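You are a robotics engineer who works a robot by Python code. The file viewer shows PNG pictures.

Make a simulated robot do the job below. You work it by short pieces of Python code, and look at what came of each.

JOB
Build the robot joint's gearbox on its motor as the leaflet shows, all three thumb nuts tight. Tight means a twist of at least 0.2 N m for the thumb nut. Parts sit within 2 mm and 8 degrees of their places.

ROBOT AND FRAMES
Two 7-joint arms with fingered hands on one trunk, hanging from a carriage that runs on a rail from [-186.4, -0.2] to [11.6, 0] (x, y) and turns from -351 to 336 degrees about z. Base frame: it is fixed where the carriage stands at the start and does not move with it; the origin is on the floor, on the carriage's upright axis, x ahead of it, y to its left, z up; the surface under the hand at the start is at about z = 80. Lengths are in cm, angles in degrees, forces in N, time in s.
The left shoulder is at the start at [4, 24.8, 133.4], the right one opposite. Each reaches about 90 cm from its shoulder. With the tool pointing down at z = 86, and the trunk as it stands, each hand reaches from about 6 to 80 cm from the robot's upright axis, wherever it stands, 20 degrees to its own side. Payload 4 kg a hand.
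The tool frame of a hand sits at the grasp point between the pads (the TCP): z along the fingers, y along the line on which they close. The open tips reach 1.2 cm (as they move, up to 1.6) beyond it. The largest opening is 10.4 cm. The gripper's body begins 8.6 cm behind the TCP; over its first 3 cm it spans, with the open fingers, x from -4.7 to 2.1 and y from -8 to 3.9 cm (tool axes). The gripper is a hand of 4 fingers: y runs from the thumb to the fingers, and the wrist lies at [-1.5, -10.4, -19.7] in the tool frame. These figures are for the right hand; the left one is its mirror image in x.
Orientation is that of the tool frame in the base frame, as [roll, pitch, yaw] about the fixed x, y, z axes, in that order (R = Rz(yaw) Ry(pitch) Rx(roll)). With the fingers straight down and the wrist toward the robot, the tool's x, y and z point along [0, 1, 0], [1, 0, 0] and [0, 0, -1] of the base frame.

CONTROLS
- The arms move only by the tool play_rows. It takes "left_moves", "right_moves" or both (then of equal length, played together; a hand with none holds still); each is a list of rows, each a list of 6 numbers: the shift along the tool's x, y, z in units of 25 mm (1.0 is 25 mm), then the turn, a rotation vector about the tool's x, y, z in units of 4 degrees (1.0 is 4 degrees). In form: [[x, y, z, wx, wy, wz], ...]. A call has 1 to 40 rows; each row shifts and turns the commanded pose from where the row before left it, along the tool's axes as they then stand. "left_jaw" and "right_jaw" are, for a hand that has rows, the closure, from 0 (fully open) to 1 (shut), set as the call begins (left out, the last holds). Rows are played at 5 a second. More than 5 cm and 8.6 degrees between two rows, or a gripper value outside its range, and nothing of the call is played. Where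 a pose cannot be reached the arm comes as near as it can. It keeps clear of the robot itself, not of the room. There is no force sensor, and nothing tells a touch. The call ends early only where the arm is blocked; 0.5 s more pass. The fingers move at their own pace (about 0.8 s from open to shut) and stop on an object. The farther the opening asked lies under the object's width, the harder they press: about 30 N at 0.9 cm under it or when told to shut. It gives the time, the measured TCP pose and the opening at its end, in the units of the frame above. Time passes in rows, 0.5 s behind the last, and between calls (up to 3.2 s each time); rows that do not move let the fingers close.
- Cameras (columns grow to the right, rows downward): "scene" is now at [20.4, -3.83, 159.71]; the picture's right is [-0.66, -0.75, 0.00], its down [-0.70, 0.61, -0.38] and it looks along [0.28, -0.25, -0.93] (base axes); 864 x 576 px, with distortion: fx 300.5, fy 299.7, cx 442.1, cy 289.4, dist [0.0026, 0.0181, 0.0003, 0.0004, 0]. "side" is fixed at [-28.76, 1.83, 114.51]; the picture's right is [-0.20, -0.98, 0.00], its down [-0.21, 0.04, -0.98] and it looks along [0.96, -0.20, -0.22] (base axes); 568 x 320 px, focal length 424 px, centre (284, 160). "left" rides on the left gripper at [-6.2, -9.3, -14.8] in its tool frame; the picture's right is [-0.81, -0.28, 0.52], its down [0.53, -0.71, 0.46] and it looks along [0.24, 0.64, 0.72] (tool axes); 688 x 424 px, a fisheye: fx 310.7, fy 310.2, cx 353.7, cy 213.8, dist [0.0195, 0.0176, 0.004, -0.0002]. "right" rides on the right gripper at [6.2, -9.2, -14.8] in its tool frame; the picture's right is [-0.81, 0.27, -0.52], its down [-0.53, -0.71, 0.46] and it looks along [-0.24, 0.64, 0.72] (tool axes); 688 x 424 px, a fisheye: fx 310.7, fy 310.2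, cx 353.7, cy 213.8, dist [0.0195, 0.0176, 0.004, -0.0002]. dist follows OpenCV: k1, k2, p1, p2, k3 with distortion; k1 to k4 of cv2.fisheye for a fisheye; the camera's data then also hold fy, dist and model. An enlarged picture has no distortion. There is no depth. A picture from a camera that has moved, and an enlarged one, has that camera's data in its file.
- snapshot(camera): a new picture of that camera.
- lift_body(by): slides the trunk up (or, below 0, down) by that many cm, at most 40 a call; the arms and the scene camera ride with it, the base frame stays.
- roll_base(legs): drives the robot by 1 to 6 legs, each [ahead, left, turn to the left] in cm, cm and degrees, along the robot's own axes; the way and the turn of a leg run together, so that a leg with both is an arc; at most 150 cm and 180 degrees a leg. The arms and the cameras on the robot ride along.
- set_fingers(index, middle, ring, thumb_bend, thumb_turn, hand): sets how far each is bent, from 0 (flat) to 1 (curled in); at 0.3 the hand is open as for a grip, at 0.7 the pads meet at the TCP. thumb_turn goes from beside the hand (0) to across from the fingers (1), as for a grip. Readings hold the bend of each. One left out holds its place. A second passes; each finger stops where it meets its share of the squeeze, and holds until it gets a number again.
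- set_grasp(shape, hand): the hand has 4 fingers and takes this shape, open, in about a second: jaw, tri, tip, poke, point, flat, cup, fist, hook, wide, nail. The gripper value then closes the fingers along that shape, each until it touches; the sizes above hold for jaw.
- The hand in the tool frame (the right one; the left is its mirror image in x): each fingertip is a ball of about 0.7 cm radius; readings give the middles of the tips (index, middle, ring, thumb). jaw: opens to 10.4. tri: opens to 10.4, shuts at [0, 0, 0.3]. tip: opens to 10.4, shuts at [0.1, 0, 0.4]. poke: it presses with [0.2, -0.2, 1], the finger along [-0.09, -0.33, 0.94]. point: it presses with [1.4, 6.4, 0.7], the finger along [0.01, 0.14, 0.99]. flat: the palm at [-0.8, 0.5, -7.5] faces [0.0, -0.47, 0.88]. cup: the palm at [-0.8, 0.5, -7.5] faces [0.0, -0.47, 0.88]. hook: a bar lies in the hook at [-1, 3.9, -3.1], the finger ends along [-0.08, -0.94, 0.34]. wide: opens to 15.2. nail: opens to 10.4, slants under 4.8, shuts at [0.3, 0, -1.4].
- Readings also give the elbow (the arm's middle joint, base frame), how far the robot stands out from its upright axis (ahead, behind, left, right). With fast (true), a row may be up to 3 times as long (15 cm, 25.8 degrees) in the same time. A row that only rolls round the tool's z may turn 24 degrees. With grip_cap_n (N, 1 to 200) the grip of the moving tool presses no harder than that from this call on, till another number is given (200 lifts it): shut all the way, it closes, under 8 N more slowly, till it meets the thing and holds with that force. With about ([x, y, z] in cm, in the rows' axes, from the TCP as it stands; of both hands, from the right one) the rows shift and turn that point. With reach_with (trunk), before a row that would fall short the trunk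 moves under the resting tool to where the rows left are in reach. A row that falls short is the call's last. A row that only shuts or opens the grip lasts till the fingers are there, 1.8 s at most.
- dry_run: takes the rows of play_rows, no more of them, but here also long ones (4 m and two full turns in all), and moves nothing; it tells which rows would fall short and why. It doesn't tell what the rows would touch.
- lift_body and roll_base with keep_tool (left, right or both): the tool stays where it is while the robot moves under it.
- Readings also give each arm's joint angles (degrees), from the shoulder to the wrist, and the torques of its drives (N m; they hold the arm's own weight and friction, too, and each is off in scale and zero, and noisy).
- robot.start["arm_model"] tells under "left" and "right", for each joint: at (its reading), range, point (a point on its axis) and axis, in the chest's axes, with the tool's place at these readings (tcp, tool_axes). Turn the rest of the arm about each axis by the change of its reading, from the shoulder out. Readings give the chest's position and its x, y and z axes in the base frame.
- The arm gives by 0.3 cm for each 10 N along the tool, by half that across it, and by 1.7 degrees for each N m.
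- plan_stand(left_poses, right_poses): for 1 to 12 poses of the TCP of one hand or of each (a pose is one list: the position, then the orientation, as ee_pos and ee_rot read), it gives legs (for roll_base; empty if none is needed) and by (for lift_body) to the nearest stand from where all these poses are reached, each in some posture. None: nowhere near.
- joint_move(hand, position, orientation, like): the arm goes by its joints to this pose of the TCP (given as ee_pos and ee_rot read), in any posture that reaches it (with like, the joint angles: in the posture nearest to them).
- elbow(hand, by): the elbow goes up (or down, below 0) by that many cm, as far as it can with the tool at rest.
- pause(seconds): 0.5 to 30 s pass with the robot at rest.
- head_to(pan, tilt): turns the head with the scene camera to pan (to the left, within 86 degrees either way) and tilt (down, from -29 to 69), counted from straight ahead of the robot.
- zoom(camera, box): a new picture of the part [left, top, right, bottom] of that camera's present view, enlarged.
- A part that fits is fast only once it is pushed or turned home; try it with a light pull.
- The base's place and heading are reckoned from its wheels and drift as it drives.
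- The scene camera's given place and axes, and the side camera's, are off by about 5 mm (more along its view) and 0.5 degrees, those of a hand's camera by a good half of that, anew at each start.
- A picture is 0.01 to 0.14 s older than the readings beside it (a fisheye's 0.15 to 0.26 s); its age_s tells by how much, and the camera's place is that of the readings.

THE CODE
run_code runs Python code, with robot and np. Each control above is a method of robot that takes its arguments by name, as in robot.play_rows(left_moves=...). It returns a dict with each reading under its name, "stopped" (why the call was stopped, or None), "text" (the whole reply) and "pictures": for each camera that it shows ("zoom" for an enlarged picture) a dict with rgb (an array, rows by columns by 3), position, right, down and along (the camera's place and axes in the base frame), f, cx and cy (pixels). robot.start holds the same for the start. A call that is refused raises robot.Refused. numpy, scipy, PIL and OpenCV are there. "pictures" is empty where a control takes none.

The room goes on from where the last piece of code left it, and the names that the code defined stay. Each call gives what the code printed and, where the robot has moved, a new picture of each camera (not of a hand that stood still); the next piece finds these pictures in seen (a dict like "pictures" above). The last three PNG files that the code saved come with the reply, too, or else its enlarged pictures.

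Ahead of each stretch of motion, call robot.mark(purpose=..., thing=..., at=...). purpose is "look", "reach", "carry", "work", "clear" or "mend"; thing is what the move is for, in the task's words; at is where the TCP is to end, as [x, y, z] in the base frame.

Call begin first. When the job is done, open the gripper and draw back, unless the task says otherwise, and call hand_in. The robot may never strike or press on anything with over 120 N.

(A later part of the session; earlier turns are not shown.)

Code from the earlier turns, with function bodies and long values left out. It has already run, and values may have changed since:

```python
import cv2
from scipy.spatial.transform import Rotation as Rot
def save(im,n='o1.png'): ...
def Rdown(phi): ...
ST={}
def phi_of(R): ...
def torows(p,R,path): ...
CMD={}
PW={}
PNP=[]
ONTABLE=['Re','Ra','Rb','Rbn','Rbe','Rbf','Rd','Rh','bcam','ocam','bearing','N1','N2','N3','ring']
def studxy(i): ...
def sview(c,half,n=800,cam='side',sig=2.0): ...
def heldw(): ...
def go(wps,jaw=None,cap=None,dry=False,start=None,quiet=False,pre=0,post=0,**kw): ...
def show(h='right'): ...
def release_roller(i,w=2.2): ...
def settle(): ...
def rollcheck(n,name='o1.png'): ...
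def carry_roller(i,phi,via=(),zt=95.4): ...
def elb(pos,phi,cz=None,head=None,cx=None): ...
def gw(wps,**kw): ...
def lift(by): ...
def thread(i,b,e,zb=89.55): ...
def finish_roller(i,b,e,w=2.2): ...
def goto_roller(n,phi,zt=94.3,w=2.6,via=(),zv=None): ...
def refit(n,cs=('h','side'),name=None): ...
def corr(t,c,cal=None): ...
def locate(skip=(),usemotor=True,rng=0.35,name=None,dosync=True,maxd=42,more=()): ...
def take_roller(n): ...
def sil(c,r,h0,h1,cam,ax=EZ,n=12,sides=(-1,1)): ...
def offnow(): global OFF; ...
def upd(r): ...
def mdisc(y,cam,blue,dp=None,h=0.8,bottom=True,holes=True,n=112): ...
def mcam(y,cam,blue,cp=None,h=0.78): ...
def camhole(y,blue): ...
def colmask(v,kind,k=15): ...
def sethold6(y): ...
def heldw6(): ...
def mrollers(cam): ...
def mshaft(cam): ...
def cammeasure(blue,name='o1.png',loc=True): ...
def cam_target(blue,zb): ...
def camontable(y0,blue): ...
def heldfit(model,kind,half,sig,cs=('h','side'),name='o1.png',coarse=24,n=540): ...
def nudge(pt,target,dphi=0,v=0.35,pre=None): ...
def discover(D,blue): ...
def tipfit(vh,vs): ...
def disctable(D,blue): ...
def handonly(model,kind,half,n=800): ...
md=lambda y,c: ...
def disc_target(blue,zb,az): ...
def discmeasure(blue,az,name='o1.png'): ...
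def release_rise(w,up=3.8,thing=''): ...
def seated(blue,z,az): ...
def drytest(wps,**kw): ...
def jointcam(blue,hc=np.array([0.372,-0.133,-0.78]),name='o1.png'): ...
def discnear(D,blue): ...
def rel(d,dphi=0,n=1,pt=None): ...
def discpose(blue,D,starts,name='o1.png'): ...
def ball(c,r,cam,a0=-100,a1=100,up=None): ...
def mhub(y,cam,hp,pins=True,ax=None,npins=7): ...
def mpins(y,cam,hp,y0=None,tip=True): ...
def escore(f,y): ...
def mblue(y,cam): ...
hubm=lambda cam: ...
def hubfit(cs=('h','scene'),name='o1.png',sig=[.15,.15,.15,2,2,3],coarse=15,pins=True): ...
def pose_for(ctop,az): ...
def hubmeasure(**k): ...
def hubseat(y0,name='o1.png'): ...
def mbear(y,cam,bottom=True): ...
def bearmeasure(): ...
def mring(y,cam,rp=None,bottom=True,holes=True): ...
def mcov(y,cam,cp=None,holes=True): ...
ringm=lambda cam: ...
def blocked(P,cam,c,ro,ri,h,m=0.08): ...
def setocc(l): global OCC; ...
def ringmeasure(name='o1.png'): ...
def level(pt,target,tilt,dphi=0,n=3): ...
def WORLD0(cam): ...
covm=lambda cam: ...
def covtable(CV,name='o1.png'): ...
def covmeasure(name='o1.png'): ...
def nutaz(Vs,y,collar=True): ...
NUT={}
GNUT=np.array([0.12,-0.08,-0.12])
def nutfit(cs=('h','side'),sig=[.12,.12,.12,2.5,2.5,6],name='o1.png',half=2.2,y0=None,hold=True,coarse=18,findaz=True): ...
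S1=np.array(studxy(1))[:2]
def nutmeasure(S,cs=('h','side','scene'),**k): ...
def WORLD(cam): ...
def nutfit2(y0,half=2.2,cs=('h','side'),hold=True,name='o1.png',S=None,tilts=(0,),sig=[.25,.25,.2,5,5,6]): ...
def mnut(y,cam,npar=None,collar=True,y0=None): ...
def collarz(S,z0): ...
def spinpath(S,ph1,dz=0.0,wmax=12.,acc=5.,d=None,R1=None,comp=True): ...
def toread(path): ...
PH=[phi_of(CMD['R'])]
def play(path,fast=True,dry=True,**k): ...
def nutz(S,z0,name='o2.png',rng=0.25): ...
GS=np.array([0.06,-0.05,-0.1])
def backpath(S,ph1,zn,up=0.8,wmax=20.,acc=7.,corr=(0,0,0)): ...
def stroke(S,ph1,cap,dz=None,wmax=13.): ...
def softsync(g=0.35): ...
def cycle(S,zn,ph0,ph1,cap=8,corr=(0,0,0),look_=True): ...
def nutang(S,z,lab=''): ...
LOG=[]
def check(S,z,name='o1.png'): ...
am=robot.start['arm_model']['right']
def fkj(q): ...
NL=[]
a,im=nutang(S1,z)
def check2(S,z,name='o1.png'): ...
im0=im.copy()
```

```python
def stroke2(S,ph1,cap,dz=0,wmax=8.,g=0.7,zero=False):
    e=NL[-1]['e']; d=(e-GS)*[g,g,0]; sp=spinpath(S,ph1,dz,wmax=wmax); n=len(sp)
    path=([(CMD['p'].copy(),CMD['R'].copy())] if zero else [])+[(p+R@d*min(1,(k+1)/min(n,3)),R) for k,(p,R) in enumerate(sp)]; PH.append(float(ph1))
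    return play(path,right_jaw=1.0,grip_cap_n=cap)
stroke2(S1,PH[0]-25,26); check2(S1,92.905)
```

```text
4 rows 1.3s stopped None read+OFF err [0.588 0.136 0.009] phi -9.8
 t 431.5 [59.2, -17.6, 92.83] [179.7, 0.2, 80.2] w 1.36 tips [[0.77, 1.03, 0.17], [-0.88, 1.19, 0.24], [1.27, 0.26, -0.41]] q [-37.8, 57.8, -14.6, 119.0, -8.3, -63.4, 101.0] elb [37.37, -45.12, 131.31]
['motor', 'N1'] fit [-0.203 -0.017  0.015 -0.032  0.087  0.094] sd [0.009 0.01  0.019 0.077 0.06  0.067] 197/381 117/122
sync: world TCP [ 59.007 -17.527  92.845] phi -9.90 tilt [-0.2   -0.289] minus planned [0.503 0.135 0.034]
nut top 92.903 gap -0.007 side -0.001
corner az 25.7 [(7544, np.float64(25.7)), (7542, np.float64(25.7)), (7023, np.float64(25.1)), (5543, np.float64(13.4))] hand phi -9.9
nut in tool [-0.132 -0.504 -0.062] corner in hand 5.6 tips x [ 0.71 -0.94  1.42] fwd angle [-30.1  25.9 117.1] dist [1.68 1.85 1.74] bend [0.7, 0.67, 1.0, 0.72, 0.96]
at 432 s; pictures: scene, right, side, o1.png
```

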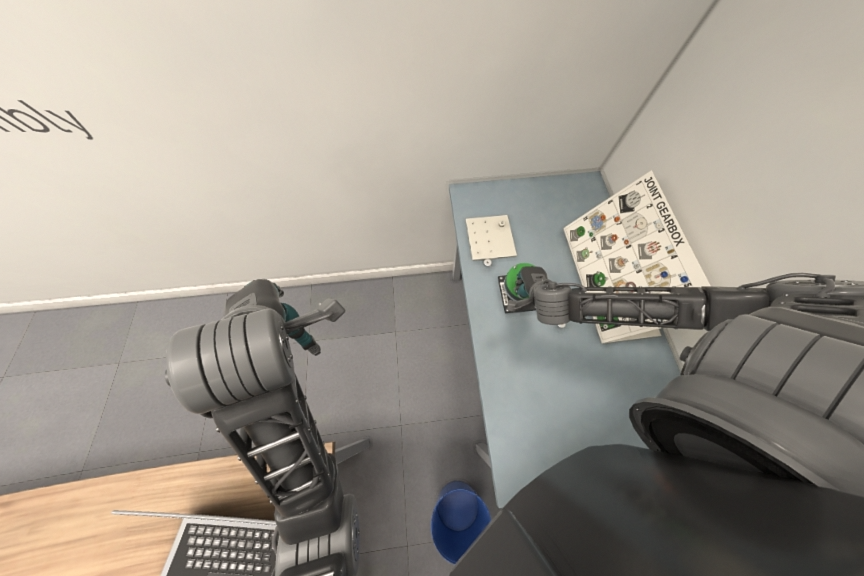

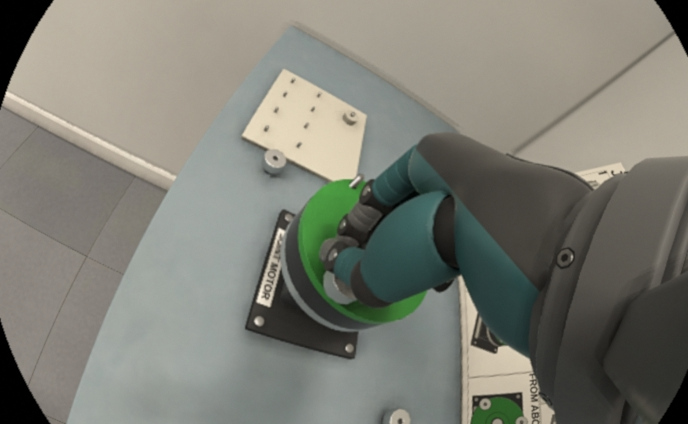

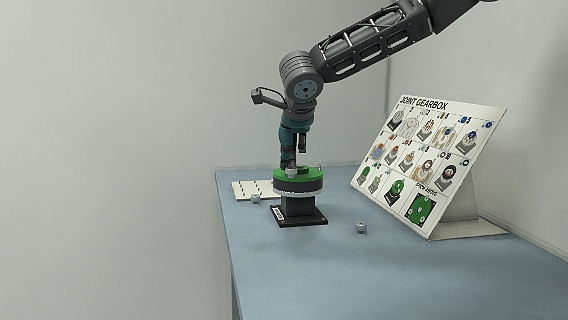

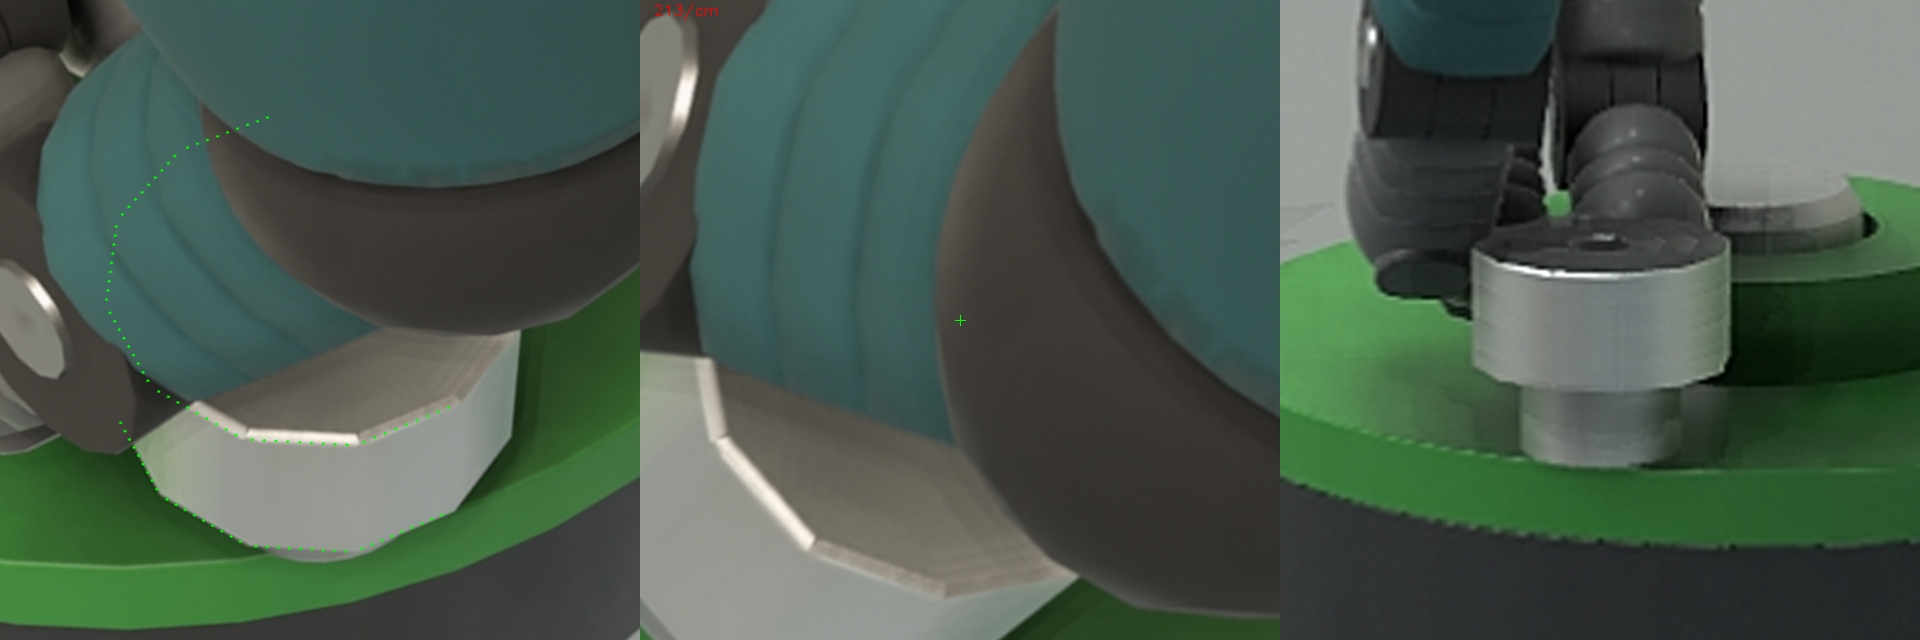

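```python
def backpath2(S,ph1,zn,gs,up=0.8,h0=0.12,dh=0.3,wmax=20.,acc=7.,corr=(0,0,0)):
    p0=CMD['p'].copy(); R0=CMD['R'].copy(); ph0=PH[0]; tot=ph1-ph0; n=int(np.ceil(abs(tot)/wmax+wmax/acc-1)); k=np.arange(n)+0.5
    w=np.minimum(np.minimum(k,n-k)*acc+acc*0.3,wmax); s=np.r_[0,np.cumsum(w)/w.sum(),1,1]
    tilt=Rot.from_matrix(R0@Rdown(ph0).T).as_rotvec(); e0=p0-(np.r_[S,zn]-Rdown(ph0)@gs); out=[]; m=len(s)
    for j,si in enumerate(s):
        ph=ph0+tot*si; Rr=Rdown(ph); fade=max(0,1-j/6); h=min(up,h0+dh*j,[0,0.08,0.35,0.75,up][min(m-1-j,4)])
        out.append((np.r_[S,zn+h]-Rr@gs+e0*fade+np.array(corr)*min(1,j/(m-4)),Rot.from_rotvec(tilt*fade).as_matrix()@Rr))
    return out
GT=np.array([0.22,0.0,-0.12])
robot.mark(purpose='mend',thing='thumb nut',at=[float(S1[0]),float(S1[1]),92.8])
zn=92.905
path=backpath2(S1,105,zn,GT,up=1.3,h0=0.5,dh=0.5,corr=(0,0.08,0)); PH.append(105.); play(path,right_jaw=1-3.7/10.4)
check2(S1,zn)
```

```text
11 rows 2.6s stopped None read+OFF err [-0.069 -0.136 -0.015] phi 104.8
 t 434.6 [58.57, -18.02, 92.78] [-179.8, 0.1, -165.2] w 3.69 tips [[0.83, 2.44, 0.4], [-0.79, 2.6, 0.41], [0.04, -2.65, 0.37]] q [-27.1, 77.7, -22.0, 97.3, -55.7, 34.2, 80.2] elb [45.77, -44.43, 138.51]
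['motor', 'N1', 'N3'] fit [ 0.032  0.484 -0.042  0.177  0.227 -0.05 ] sd [0.006 0.006 0.011 0.053 0.042 0.035] 286/381 27/122 86/122
sync: world TCP [ 58.612 -17.546  92.738] phi 104.55 tilt [0.131 0.008] minus planned [-0.087 -0.113 -0.047]
nut top 92.919 gap 0.009 side 0.006
corner az 25.5 [(11501, np.float64(25.5)), (11461, np.float64(25.7)), (11333, np.float64(25.1)), (9769, np.float64(25.6))] hand phi 104.5
nut in tool [ 0.127  0.009 -0.167] corner in hand 11.0 tips x [ 0.83 -0.79  0.04] fwd angle [-16.1  19.5  -1.9] dist [2.53 2.75 2.66] bend [0.56, 0.56, 0.95, 0.55, 1.0]
at 435 s; pictures: scene, right, side, o1.png
```

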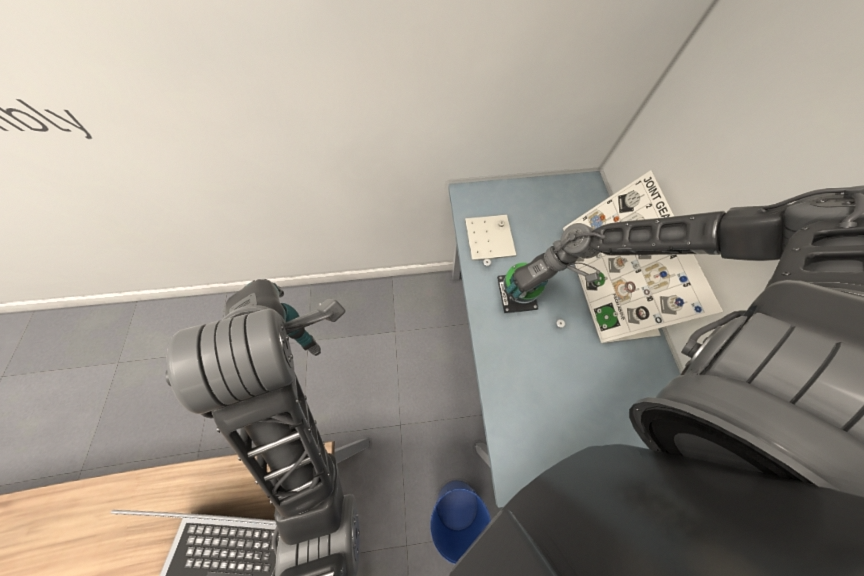

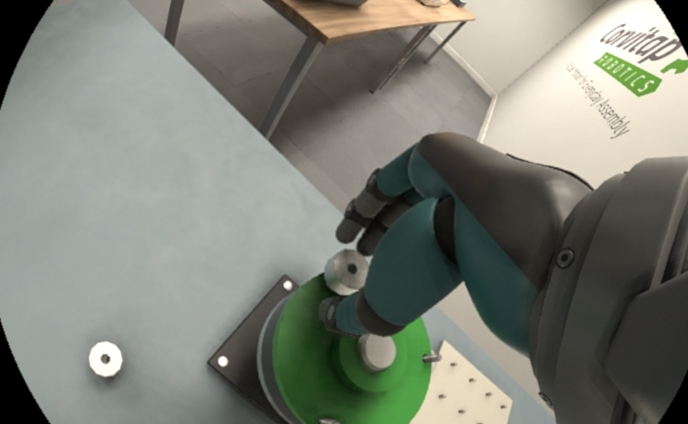

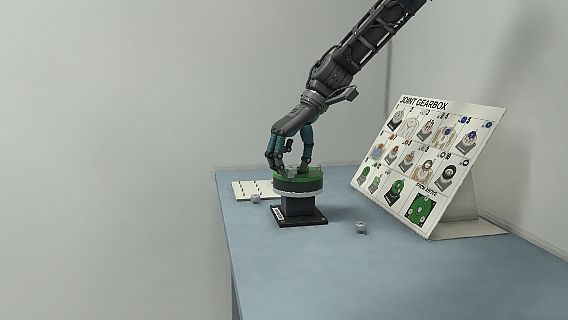

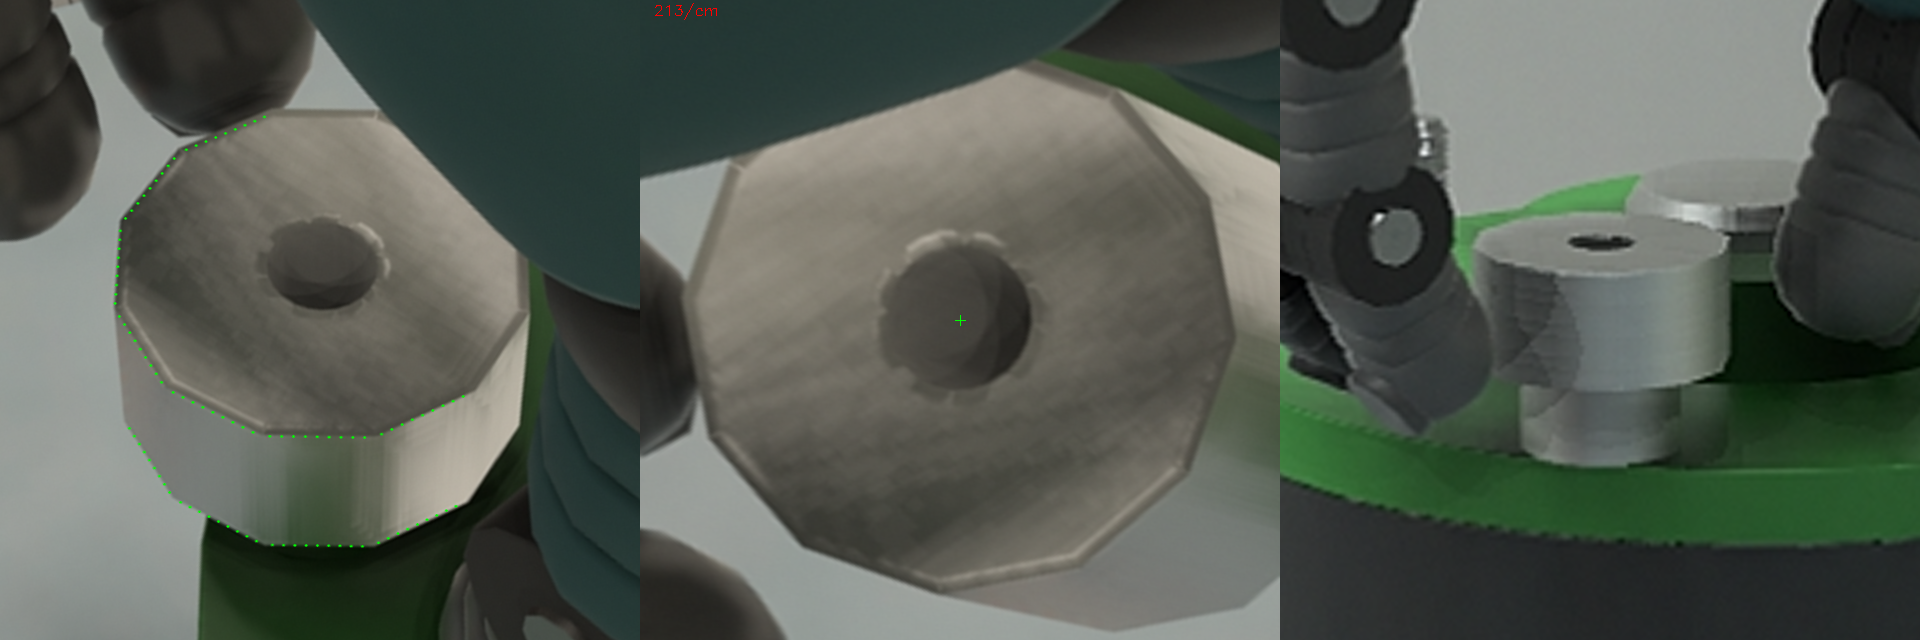

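```python
def stroke2(S,ph1,cap,dz=0,wmax=8.,g=0.7,zero=False,gs=None):
    gs=GT if gs is None else gs
    e=NL[-1]['e']; d=(e-gs)*[g,g,0]; sp=spinpath(S,ph1,dz,wmax=wmax); n=len(sp)
    path=([(CMD['p'].copy(),CMD['R'].copy())] if zero else [])+[(p+R@d*min(1,(k+1)/min(n,2)),R) for k,(p,R) in enumerate(sp)]; PH.append(float(ph1))
    return play(path,right_jaw=1.0,grip_cap_n=cap)
robot.mark(purpose='work',thing='thumb nut',at=[float(S1[0]),float(S1[1]),92.8])
stroke2(S1,PH[0]-40,28,zero=True); check2(S1,92.905)
```

```text
7 rows 2.8s stopped None read+OFF err [-0.262 -0.327 -0.169] phi 65.1
 t 437.9 [58.39, -18.25, 92.61] [-179.9, -0.2, 155.1] w 1.14 tips [[1.28, 1.04, 0.36], [-1.17, 1.44, 0.42], [-0.75, -1.22, 0.1]] q [-49.9, 82.1, -10.2, 107.6, -36.0, -1.2, 92.7] elb [45.61, -45.69, 141.63]
['motor'] fit [ 0.111  0.329 -0.018 -0.006 -0.064 -0.061] sd [0.01  0.012 0.017 0.094 0.074 0.138] 257/380
sync: world TCP [ 58.511 -17.921  92.582] phi 64.94 tilt [0.079 0.117] minus planned [-0.239 -0.287 -0.186]
nut top 92.905 gap -0.005 side -0.000
corner az 26.0 [(9655, np.float64(26.0)), (9654, np.float64(25.9)), (9512, np.float64(16.2)), (9431, np.float64(12.8))] hand phi 64.9
nut in tool [ 0.172  0.308 -0.322] corner in hand 21.1 tips x [ 1.28 -1.23 -0.75] fwd angle [-56.6  46.  -31.1] dist [1.33 1.95 1.78] bend [0.66, 0.63, 1.0, 0.64, 1.0]
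at 438 s; pictures: scene, right, side, o1.png
```

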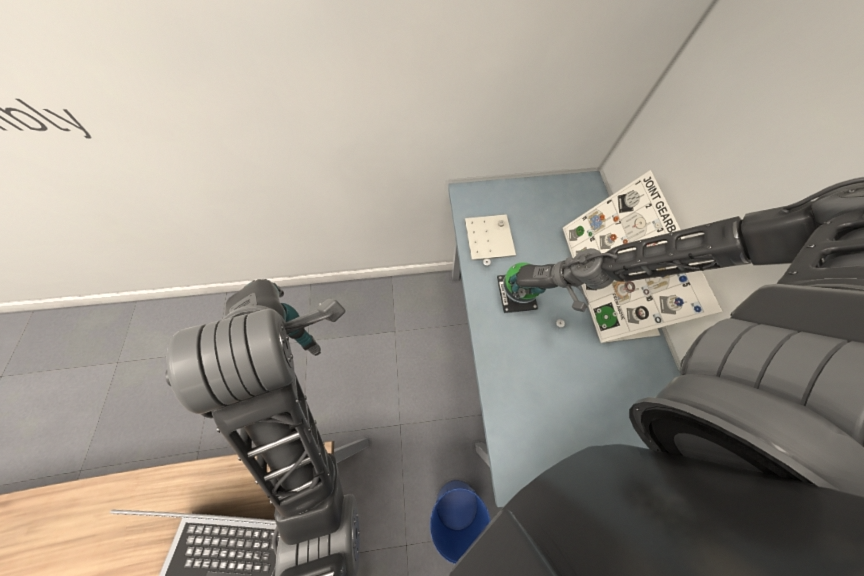

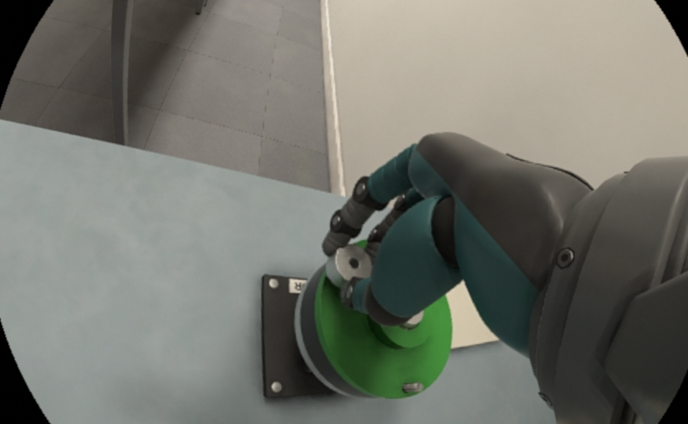

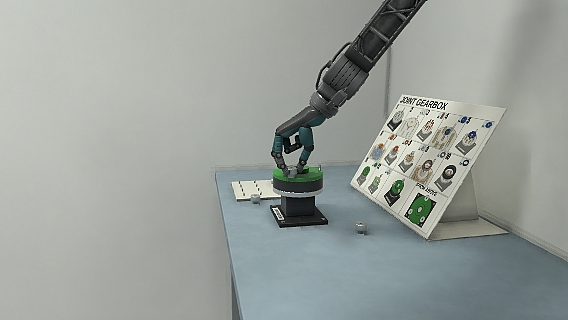

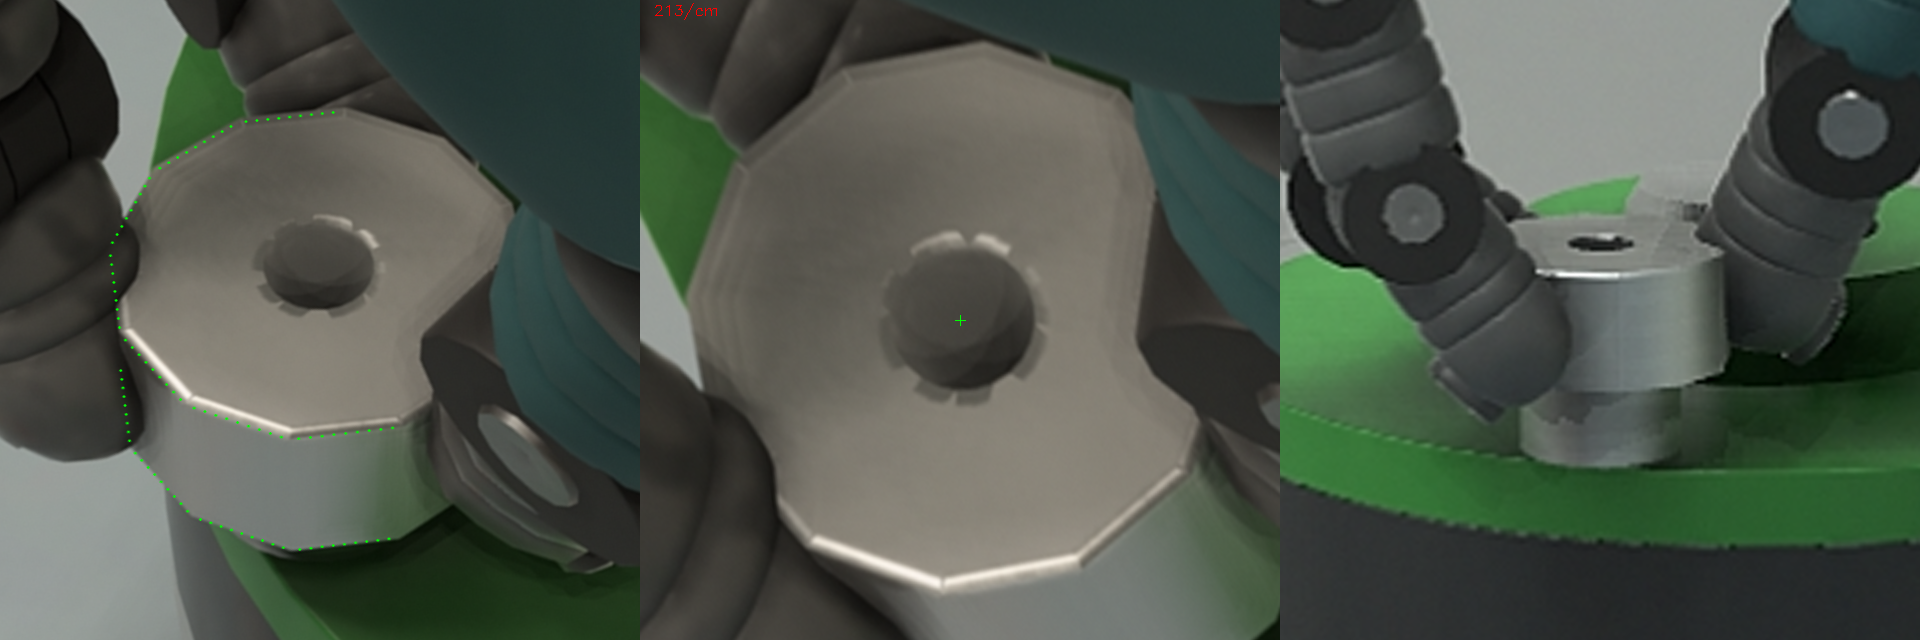

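```python
tops=[im0[:,640:]]+[n['im'][:,640:] for n in NL]
def hp(im):
    g=cv2.cvtColor(im,cv2.COLOR_RGB2GRAY).astype(np.float32); h=cv2.GaussianBlur(g,(0,0),1.5)-cv2.GaussianBlur(g,(0,0),9); return np.clip(128+h*45,0,255).astype(np.uint8)
rows=[hp(t) for t in tops]; rows=[cv2.resize(r,(480,480),interpolation=cv2.INTER_AREA) for r in rows]
while len(rows)<8: rows.append(np.zeros((480,480),np.uint8))
im=np.vstack([np.hstack(rows[:4]),np.hstack(rows[4:8])]); save(np.dstack([im]*3),'o1.png'); print([(round(n['ph']),round(n['a'],1)) for n in NL])
```

```text
[(55, np.float64(6.4)), (35, np.float64(24.4)), (15, np.float64(7.9)), (-10, np.float64(25.7)), (105, np.float64(25.5)), (65, np.float64(26.0))]
at 438 s; pictures: o1.png
```

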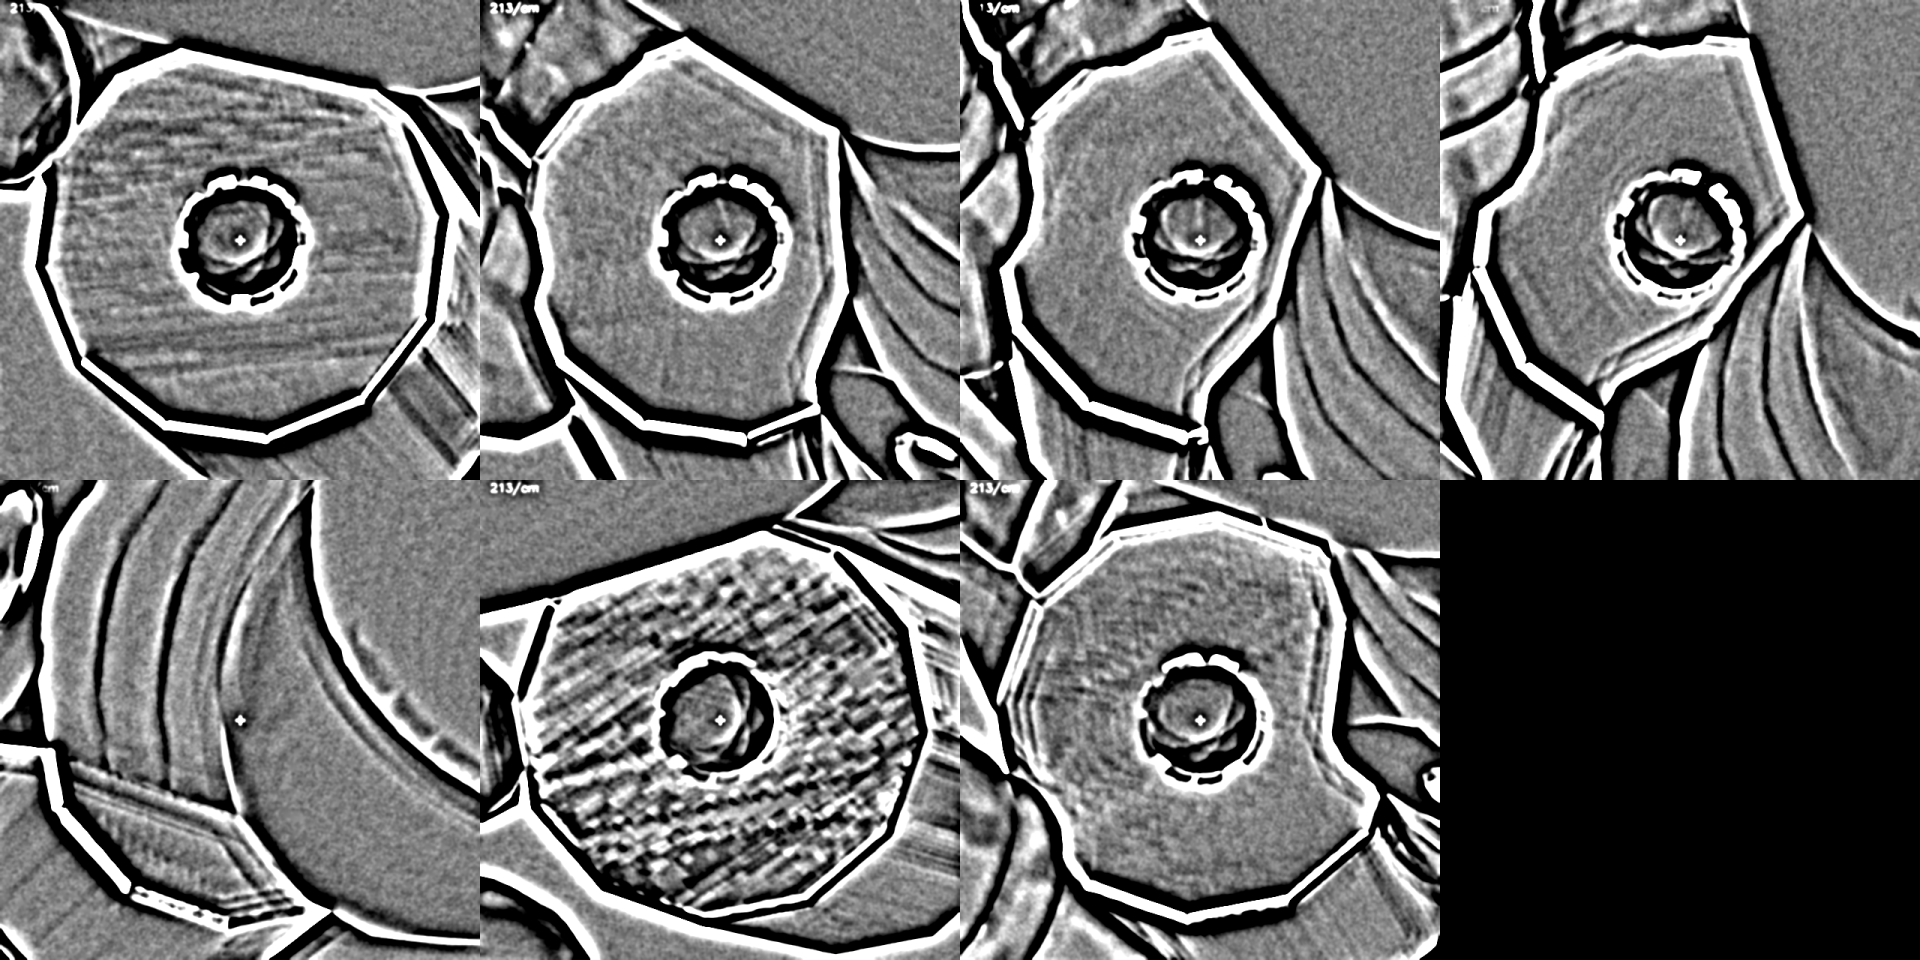

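```python
def unwrap(im,c=None):
    g=cv2.cvtColor(im,cv2.COLOR_RGB2GRAY).astype(np.float32)
    # centre on the dark hole
    m=np.zeros(g.shape,np.uint8); cv2.circle(m,(320,320),95,1,-1); th=np.percentile(g[m>0],50)
    ys,xs=np.nonzero((cv2.GaussianBlur(g,(0,0),2)<th)&(m>0)); cx,cy=xs.mean(),ys.mean()
    a=np.radians(np.arange(0,360,0.25)); r=np.arange(55,105,0.5)[::-1]; X=(cx+r[:,None]*np.cos(a)).astype(np.float32); Y=(cy-r[:,None]*np.sin(a)).astype(np.float32)
    u=cv2.remap(g,X,Y,cv2.INTER_LINEAR); u=np.clip((u-np.median(u[:20]))*3.5+150,0,255).astype(np.uint8); u=np.dstack([u]*3).copy()
    for d in range(0,360,30): cv2.putText(u,str(d),(d*4,12),0,0.4,(255,0,0),1)
    return u
save(np.vstack([unwrap(tops[i]) for i in (0,1,2,3,5,6)]),'o1.png')
```

```text
at 438 s; pictures: o1.png
```

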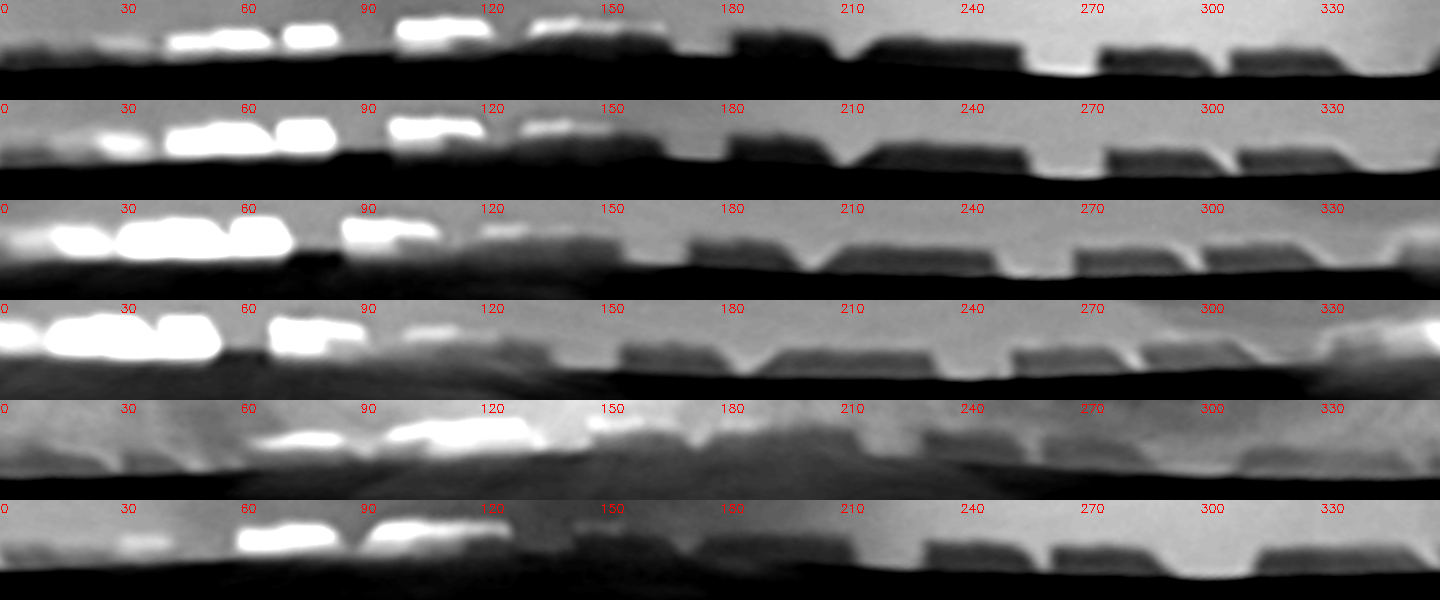

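```python
for l in LOG:
    if isinstance(l,dict) and 'right_joint torques' in l:
        T_=np.array(l['right_fingertips'])[[0,1,3]]
        print(l['clock'],'phi %.0f'%((l['right_ee_rot'][2]-90+180)%360-180),'w',l['right_gripper_width'],l['right_joint torques'],'x',T_[:,0],'y',T_[:,1],'q7',l['right_joint angles'][6])
```

```text
419.8 phi -17 w 1.21 [-1.22, 9.02, 6.36, 2.61, -0.65, -1.86, -0.03] x [ 0.88 -1.52  0.72] y [ 0.75  1.44 -1.12] q7 101.6
420.3 phi -17 w 1.09 [-0.01, 7.99, 5.67, 3.19, -0.81, -1.19, -0.13] x [ 1.02 -1.05  0.66] y [ 0.77  1.5  -1.18] q7 101.7
422.7 phi 75 w 3.9 [3.12, 8.66, 5.52, 1.22, 0.21, -0.02, 0.04] x [ 0.9  -0.85  0.02] y [ 2.57  2.57 -2.59] q7 86.4
423.2 phi 75 w 3.9 [2.63, 9.23, 5.98, 1.41, 0.24, 0.02, -0.03] x [ 0.9  -0.85  0.02] y [ 2.57  2.57 -2.59] q7 86.4
425.7 phi 55 w 2.1 [2.84, 7.69, 6.22, 0.46, 0.01, -0.9, 0.0] x [ 0.81 -0.92 -0.01] y [ 1.5   1.82 -1.51] q7 91.4
426.2 phi 55 w 2.02 [2.67, 8.41, 6.33, 0.33, 0.02, -0.71, -0.01] x [ 0.92 -0.92 -0.01] y [ 1.52  1.82 -1.51] q7 91.4
427.7 phi 35 w 1.77 [1.58, 7.71, 6.43, -0.64, -0.16, -1.66, 0.03] x [ 0.92 -0.82 -0.24] y [ 1.24  1.81 -1.45] q7 96.7
428.2 phi 35 w 1.77 [1.63, 8.26, 5.84, -0.37, 0.01, -1.4, -0.01] x [ 0.92 -0.72 -0.05] y [ 1.24  1.83 -1.48] q7 96.7
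429.7 phi 15 w 1.67 [0.28, 8.44, 6.01, 1.16, -0.26, -1.09, 0.15] x [ 0.92 -0.72 -0.05] y [ 1.24  1.83 -1.48] q7 97.0
430.2 phi 15 w 1.66 [0.47, 7.92, 5.74, 1.16, -0.22, -1.16, 0.12] x [ 0.92 -0.72 -0.05] y [ 1.24  1.83 -1.48] q7 97.1
431.5 phi -10 w 1.36 [-3.23, 8.21, 3.94, 3.53, 0.21, -1.7, -0.21] x [ 0.77 -0.88  1.27] y [1.03 1.19 0.26] q7 101.0
432.0 phi -10 w 0.82 [-3.02, 7.41, 2.87, 3.04, 0.34, -1.69, -0.29] x [ 0.71 -0.94  1.42] y [0.95 1.16 0.29] q7 101.0
434.6 phi 105 w 3.69 [3.68, 12.08, 6.66, 0.97, 0.53, 0.06, 0.07] x [ 0.83 -0.79  0.04] y [ 2.44  2.6  -2.65] q7 80.2
435.1 phi 105 w 3.69 [3.66, 11.62, 6.21, 1.3, 0.57, 0.15, -0.02] x [ 0.83 -0.79  0.04] y [ 2.44  2.6  -2.65] q7 80.3
437.9 phi 65 w 1.14 [4.23, 8.39, 8.41, 1.87, 0.2, -0.61, 0.05] x [ 1.28 -1.17 -0.75] y [ 1.04  1.44 -1.22] q7 92.7
438.4 phi 65 w 1.14 [4.73, 8.35, 8.34, 2.12, 0.13, -0.61, 0.0] x [ 1.28 -1.23 -0.75] y [ 1.04  1.66 -1.22] q7 92.7
at 438 s; pictures: none, as the robot has not moved
```

```python
def gravreg(q):
    """regressor of the drives' torques for link masses and first moments (chest upright)"""
    am=robot.start['arm_model']['right']; P=np.array(am['point'],float); A=np.array(am['axis'],float); A/=np.linalg.norm(A,axis=1)[:,None]; Rs=[]; Rc=np.eye(3)
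    for i in range(7):
        Rr=Rot.from_rotvec(A[i]*np.radians(q[i]-am['at'][i])).as_matrix(); o=P[i].copy(); P[i+1:]=(P[i+1:]-o)@Rr.T+o; A[i+1:]=A[i+1:]@Rr.T; Rc=Rr@Rc; Rs.append(Rc.copy())
    Y=np.zeros((7,28)); g=np.array([0,0,9.81])
    for l in range(7):
        for j in range(l+1):
            Y[j,4*l]=A[j]@np.cross((P[l]-P[j])/100,g)
            for k in range(3): Y[j,4*l+1+k]=A[j]@np.cross(Rs[l][:,k],g)
    return Y
P0=np.array(am['point'],float); tcp0=np.array(am['tcp'],float); m0=np.array([1.0,0.8,0.9,0.7,0.6,0.4,0.9]); com=np.vstack([(P0[1:]-P0[:-1])*0.5,(tcp0-P0[6])*0.45])/100
th0=np.c_[m0,com*m0[:,None]].ravel(); ths=np.c_[m0*0.6,np.maximum(np.linalg.norm(com,axis=1)*m0*0.35,0.012)[:,None]*np.ones(3)].ravel()
SN=np.array([.5,.5,.45,.3,.09,.09,.045]); SZ=np.array([.6,.6,.5,.4,.12,.12,.06])
RD=[(l['clock'],np.array(l['right_joint angles']),np.array(l['right_joint torques']),l['right_gripper_width']) for l in LOG if isinstance(l,dict) and 'right_joint torques' in l]
EXTRA=[(416.0,np.array([-48.5,75.7,-12.4,116.1,-16.8,-31.4,94.8]),np.array([1.4,7.62,6.69,0.36,-0.43,-0.93,-0.11]),1.5),(416.5,np.array([-48.5,75.7,-12.4,116.1,-16.8,-31.4,94.8]),np.array([2.03,8.54,6.08,0.91,-0.29,-0.88,-0.03]),1.5),(418.4,np.array([-42.9,64.2,-13.0,118.9,-9.8,-51.2,96.9]),np.array([0.88,8.47,6.68,3.1,-0.63,-0.81,0.02]),1.4)]
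st0=robot.start; FREE0=[(0,np.array(st0['right_joint angles']),np.array(st0['right_joint torques']),10)] if 'right_joint torques' in st0 else []
def wrench(RD,free=lambda r:r[3]>3.0,sw=np.array([10,10,10,.15,.08,.4]),verbose=True):
    groups=[]
    for r in RD:
        if free(r): continue
        if groups and np.abs(groups[-1][0][1]-r[1]).max()<0.4: groups[-1].append(r)
        else: groups.append([r])
    n=35+6*len(groups); Aa=[];bb=[]
    def row(r,gi):
        M=np.zeros((7,n)); M[:,:28]=gravreg(r[1]); M[:,28:35]=np.eye(7)
        if gi is not None: M[:,35+6*gi:41+6*gi]=fkj(r[1])[0]
        Aa.append(M/SN[:,None]); bb.append(r[2]/SN)
    for r in RD:
        if free(r): row(r,None)
    for gi,g in enumerate(groups):
        for r in g: row(r,gi)
    pm=np.r_[th0,np.zeros(7+6*len(groups))]; ps=np.r_[ths,SZ,np.tile(sw,len(groups))]; Aa.append(np.diag(1/ps)); bb.append(pm/ps)
    Aa=np.vstack(Aa); bb=np.concatenate(bb); C=np.linalg.inv(Aa.T@Aa); x=C@Aa.T@bb; sd=np.sqrt(np.diag(C))
    if verbose:
        print('masses',x[0:28:4].round(2),'zero',x[28:35].round(2),'chi2 %.1f/%d'%(((Aa@x-bb)**2).sum(),7*len(RD)))
        for gi,g in enumerate(groups): s=slice(35+6*gi,41+6*gi); print(g[0][0],len(g),'F',x[s][:3].round(1),'T',x[s][3:].round(2),'sd Tz %.2f'%sd[s][5])
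    return x
x=wrench(FREE0+EXTRA+RD); print(FREE0)
```

```text
masses [1.   0.8  1.19 1.29 0.99 0.42 1.13] zero [-1.05  0.01  0.8  -0.68  0.08 -0.05  0.  ] chi2 107.8/140
416.0 2 F [-3.3  1.9  2. ] T [-0.02  0.    0.04] sd Tz 0.06
418.4 1 F [-2.8  0.5 -2.9] T [0.01 0.   0.09] sd Tz 0.07
419.8 2 F [-5.5  1.2 -2.4] T [ 0.   -0.01  0.09] sd Tz 0.06
425.7 2 F [-3.  -0.5 -0.9] T [ 0.   -0.01  0.12] sd Tz 0.06
427.7 2 F [-5.6 -0.4 -0.6] T [-0.01 -0.01  0.27] sd Tz 0.06
429.7 2 F [-3.7  0.7  0.7] T [-0.03  0.02  0.3 ] sd Tz 0.06
431.5 2 F [-7.8 -5.5 -4.4] T [ 0.03 -0.01  0.06] sd Tz 0.06
437.9 2 F [-1.7  4.6  0.6] T [-0.02 -0.02  0.06] sd Tz 0.06
[(0, array([ 16.7,  82.6,  -5.5, 141.8,  65. , -80. ,  53. ]), array([ 6.47,  9.25,  7.99, -1.06, -0.38,  0.49, -0.01]), 10)]
at 438 s; pictures: none, as the robot has not moved
```

```python
import re
def rng_test(S,ph_a,ph_b,z=93.2,step=12.):
    p,R=CMD['p'].copy(),CMD['R'].copy(); path=[(p+[0,0,3],R),(np.r_[S,z+2.5],R),(np.r_[S,z],R)]; ph0=phi_of(R); phs=list(np.arange(ph0,ph_a,np.sign(ph_a-ph0)*step))[1:]+[ph_a]
    path+=[(np.r_[S,z],Rdown(a)) for a in phs]; rows=torows(p,R,path); d=robot.dry_run(right_moves=rows); t=d['text']
    print(np.round(S,1),'to',ph_a,len(rows),'|',t.split('right fingertips')[0][:330].replace('\n',' '),'| phis',[int(a) for a in phs][-12:]); return d
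SA,SB=studxy(0),studxy(2)
for S in (SB,SA):
    for a in (320,-170): d=rng_test(S,a,0)
print(d['text'])
```

```text
[ 63.  -25.3] to 320 25 | right hand would fall short: row 18, 19, 20, 21, 22, 23, 24, 25 (row 18: joint 7 at its end (1 is at the shoulder); short by 0.2 cm and 9.0 degrees; another posture of the arm reaches the last pose; with reach_with the robot looks for a place from which the rows are in reach)  | phis [196, 208, 220, 232, 244, 256, 268, 280, 292, 304, 316, 320]
[ 63.  -25.3] to -170 23 | every row is in reach  | phis [-43, -55, -67, -79, -91, -103, -115, -127, -139, -151, -163, -170]
[ 67.4 -17.6] to 320 25 | right hand would fall short: row 18, 19, 20, 21, 22, 23, 24, 25 (row 18: joint 7 at its end (1 is at the shoulder); short by 0.2 cm and 12.0 degrees; another posture of the arm reaches the last pose; with reach_with the robot looks for a place from which the rows are in reach)  | phis [196, 208, 220, 232, 244, 256, 268, 280, 292, 304, 316, 320]
[ 67.4 -17.6] to -170 23 | every row is in reach  | phis [-43, -55, -67, -79, -91, -103, -115, -127, -139, -151, -163, -170]
every row is in reach
right fingertips at the last pose, as now bent (base frame): [[66.5, -19.3, 92.9], [65.6, -17.0, 92.8], [67.4, -15.3, 99.8], [68.3, -16.9, 93.1]]
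at 438 s; pictures: scene, side
```

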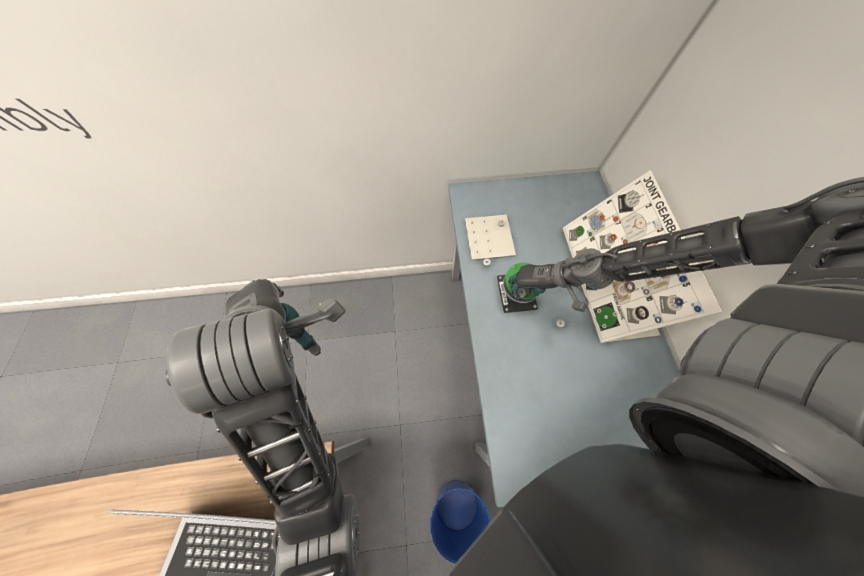

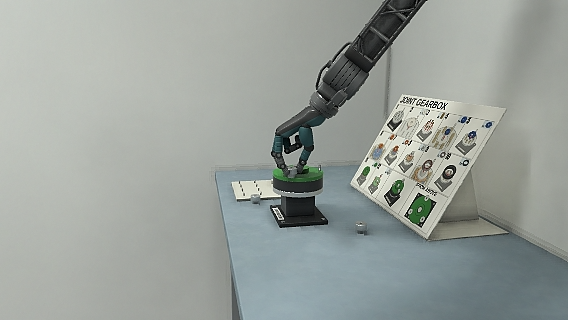

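```python
for S in (SB,SA):
    d=rng_test(S,-260,0)
print(PW['N3'],PW['N1'],ONTABLE)
```

```text
[ 63.  -25.3] to -260 31 | right hand would fall short: row 30, 31 (row 30: joint 7 at its end (1 is at the shoulder); short by 0.1 cm and 14.0 degrees; another posture of the arm reaches the last pose; with reach_with the robot looks for a place from which the rows are in reach)  | phis [-139, -151, -163, -175, -187, -199, -211, -223, -235, -247, -259, -260]
[ 67.4 -17.6] to -260 31 | right hand would fall short: row 27, 28, 29, 30, 31 (row 27: joint 7 at its end (1 is at the shoulder); short by 0.0 cm and 5.0 degrees; another posture of the arm reaches the last pose; with reach_with the robot looks for a place from which the rows are in reach)  | phis [-139, -151, -163, -175, -187, -199, -211, -223, -235, -247, -259, -260]
[ 50.772 -31.01   82.13    1.257   1.266   0.335] [ 74.343 -11.774  82.099   1.288   1.236   0.323] ['N1', 'N3']
at 438 s; pictures: scene, side
```

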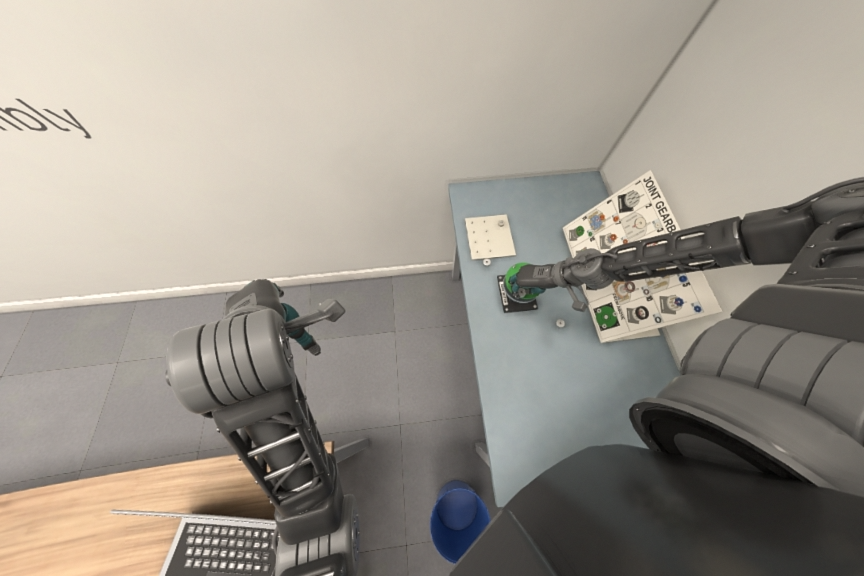

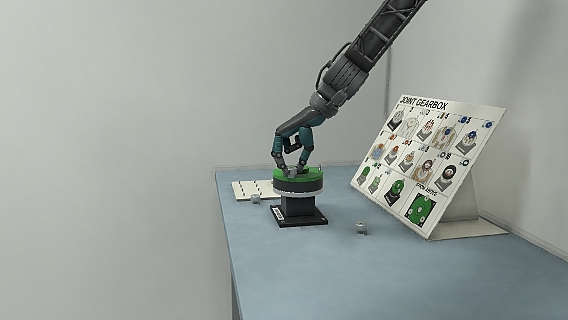

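```python
ph=65.; tgt=NUT['N3'][:3]-Rdown(ph)@GNUT; p=CMD['p'].copy()
robot.mark(purpose='reach',thing='thumb nut',at=list(map(float,tgt+[0,0,2.2])))
wps=[(p+[0,0,0.3],None,0.15,0.1),(np.r_[p[:2],95.6],ph,1.6,1.2),(np.r_[tgt[:2]+[0.8,1.4],94.5],ph,4,4),(tgt+[0,0,2.2],ph,3)]
drytest(wps); gw(wps,jaw=1-3.9/10.4,cap=8); settle()
NUTOCC=[(np.r_[S1,92.91],1.3,-1,2.1)]; setocc(NUTOCC); locate(name='o2.png')
y,b=nutfit2(NUT['N3'],hold=False,sig=[.15,.15,.05,.3,.3,6]); print(y, 'rel',CMD['R'].T@(y[:3]-CMD['p']))
```

```text
10 every row is in reach

13 rows 4.9s; target [ 50.931 -31.005  84.18 ] read+OFF err [ 0.028 -0.006  0.08 ]
 t 443.3 [50.86, -31.3, 84.27] [179.9, -0.1, 155.0] w 3.91 tips [[0.93, 2.66, 0.44], [-0.84, 2.73, 0.47], [-0.13, -2.75, 0.32]] q [-49.6, 23.9, 26.2, 89.0, 91.9, -45.1, -91.9] elb [20.12, -41.7, 125.99]
['motor', 'N3'] fit [ 0.091  0.316 -0.091  0.077  0.036 -0.118] sd [0.012 0.009 0.023 0.094 0.077 0.063] 163/372 68/122
sync: world TCP [ 50.991 -30.994  84.229] phi 64.78 tilt [-0.009 -0.145] minus planned [0.061 0.011 0.049]
[(35512, [50.76, -31.02, 82.12, -0.13, -0.01, 9.59]), (35064, [50.76, -31.02, 82.12, -0.15, 0.02, 8.17]), (34876, [50.77, -31.01, 82.13, -0.16, 0.09, 11.98])]
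[ 50.757 -31.019  82.12   -0.129  -0.014   9.593] rel [ 0.206 -0.124  2.109]
at 444 s; pictures: scene, right, side, o2.png, o1.png
```

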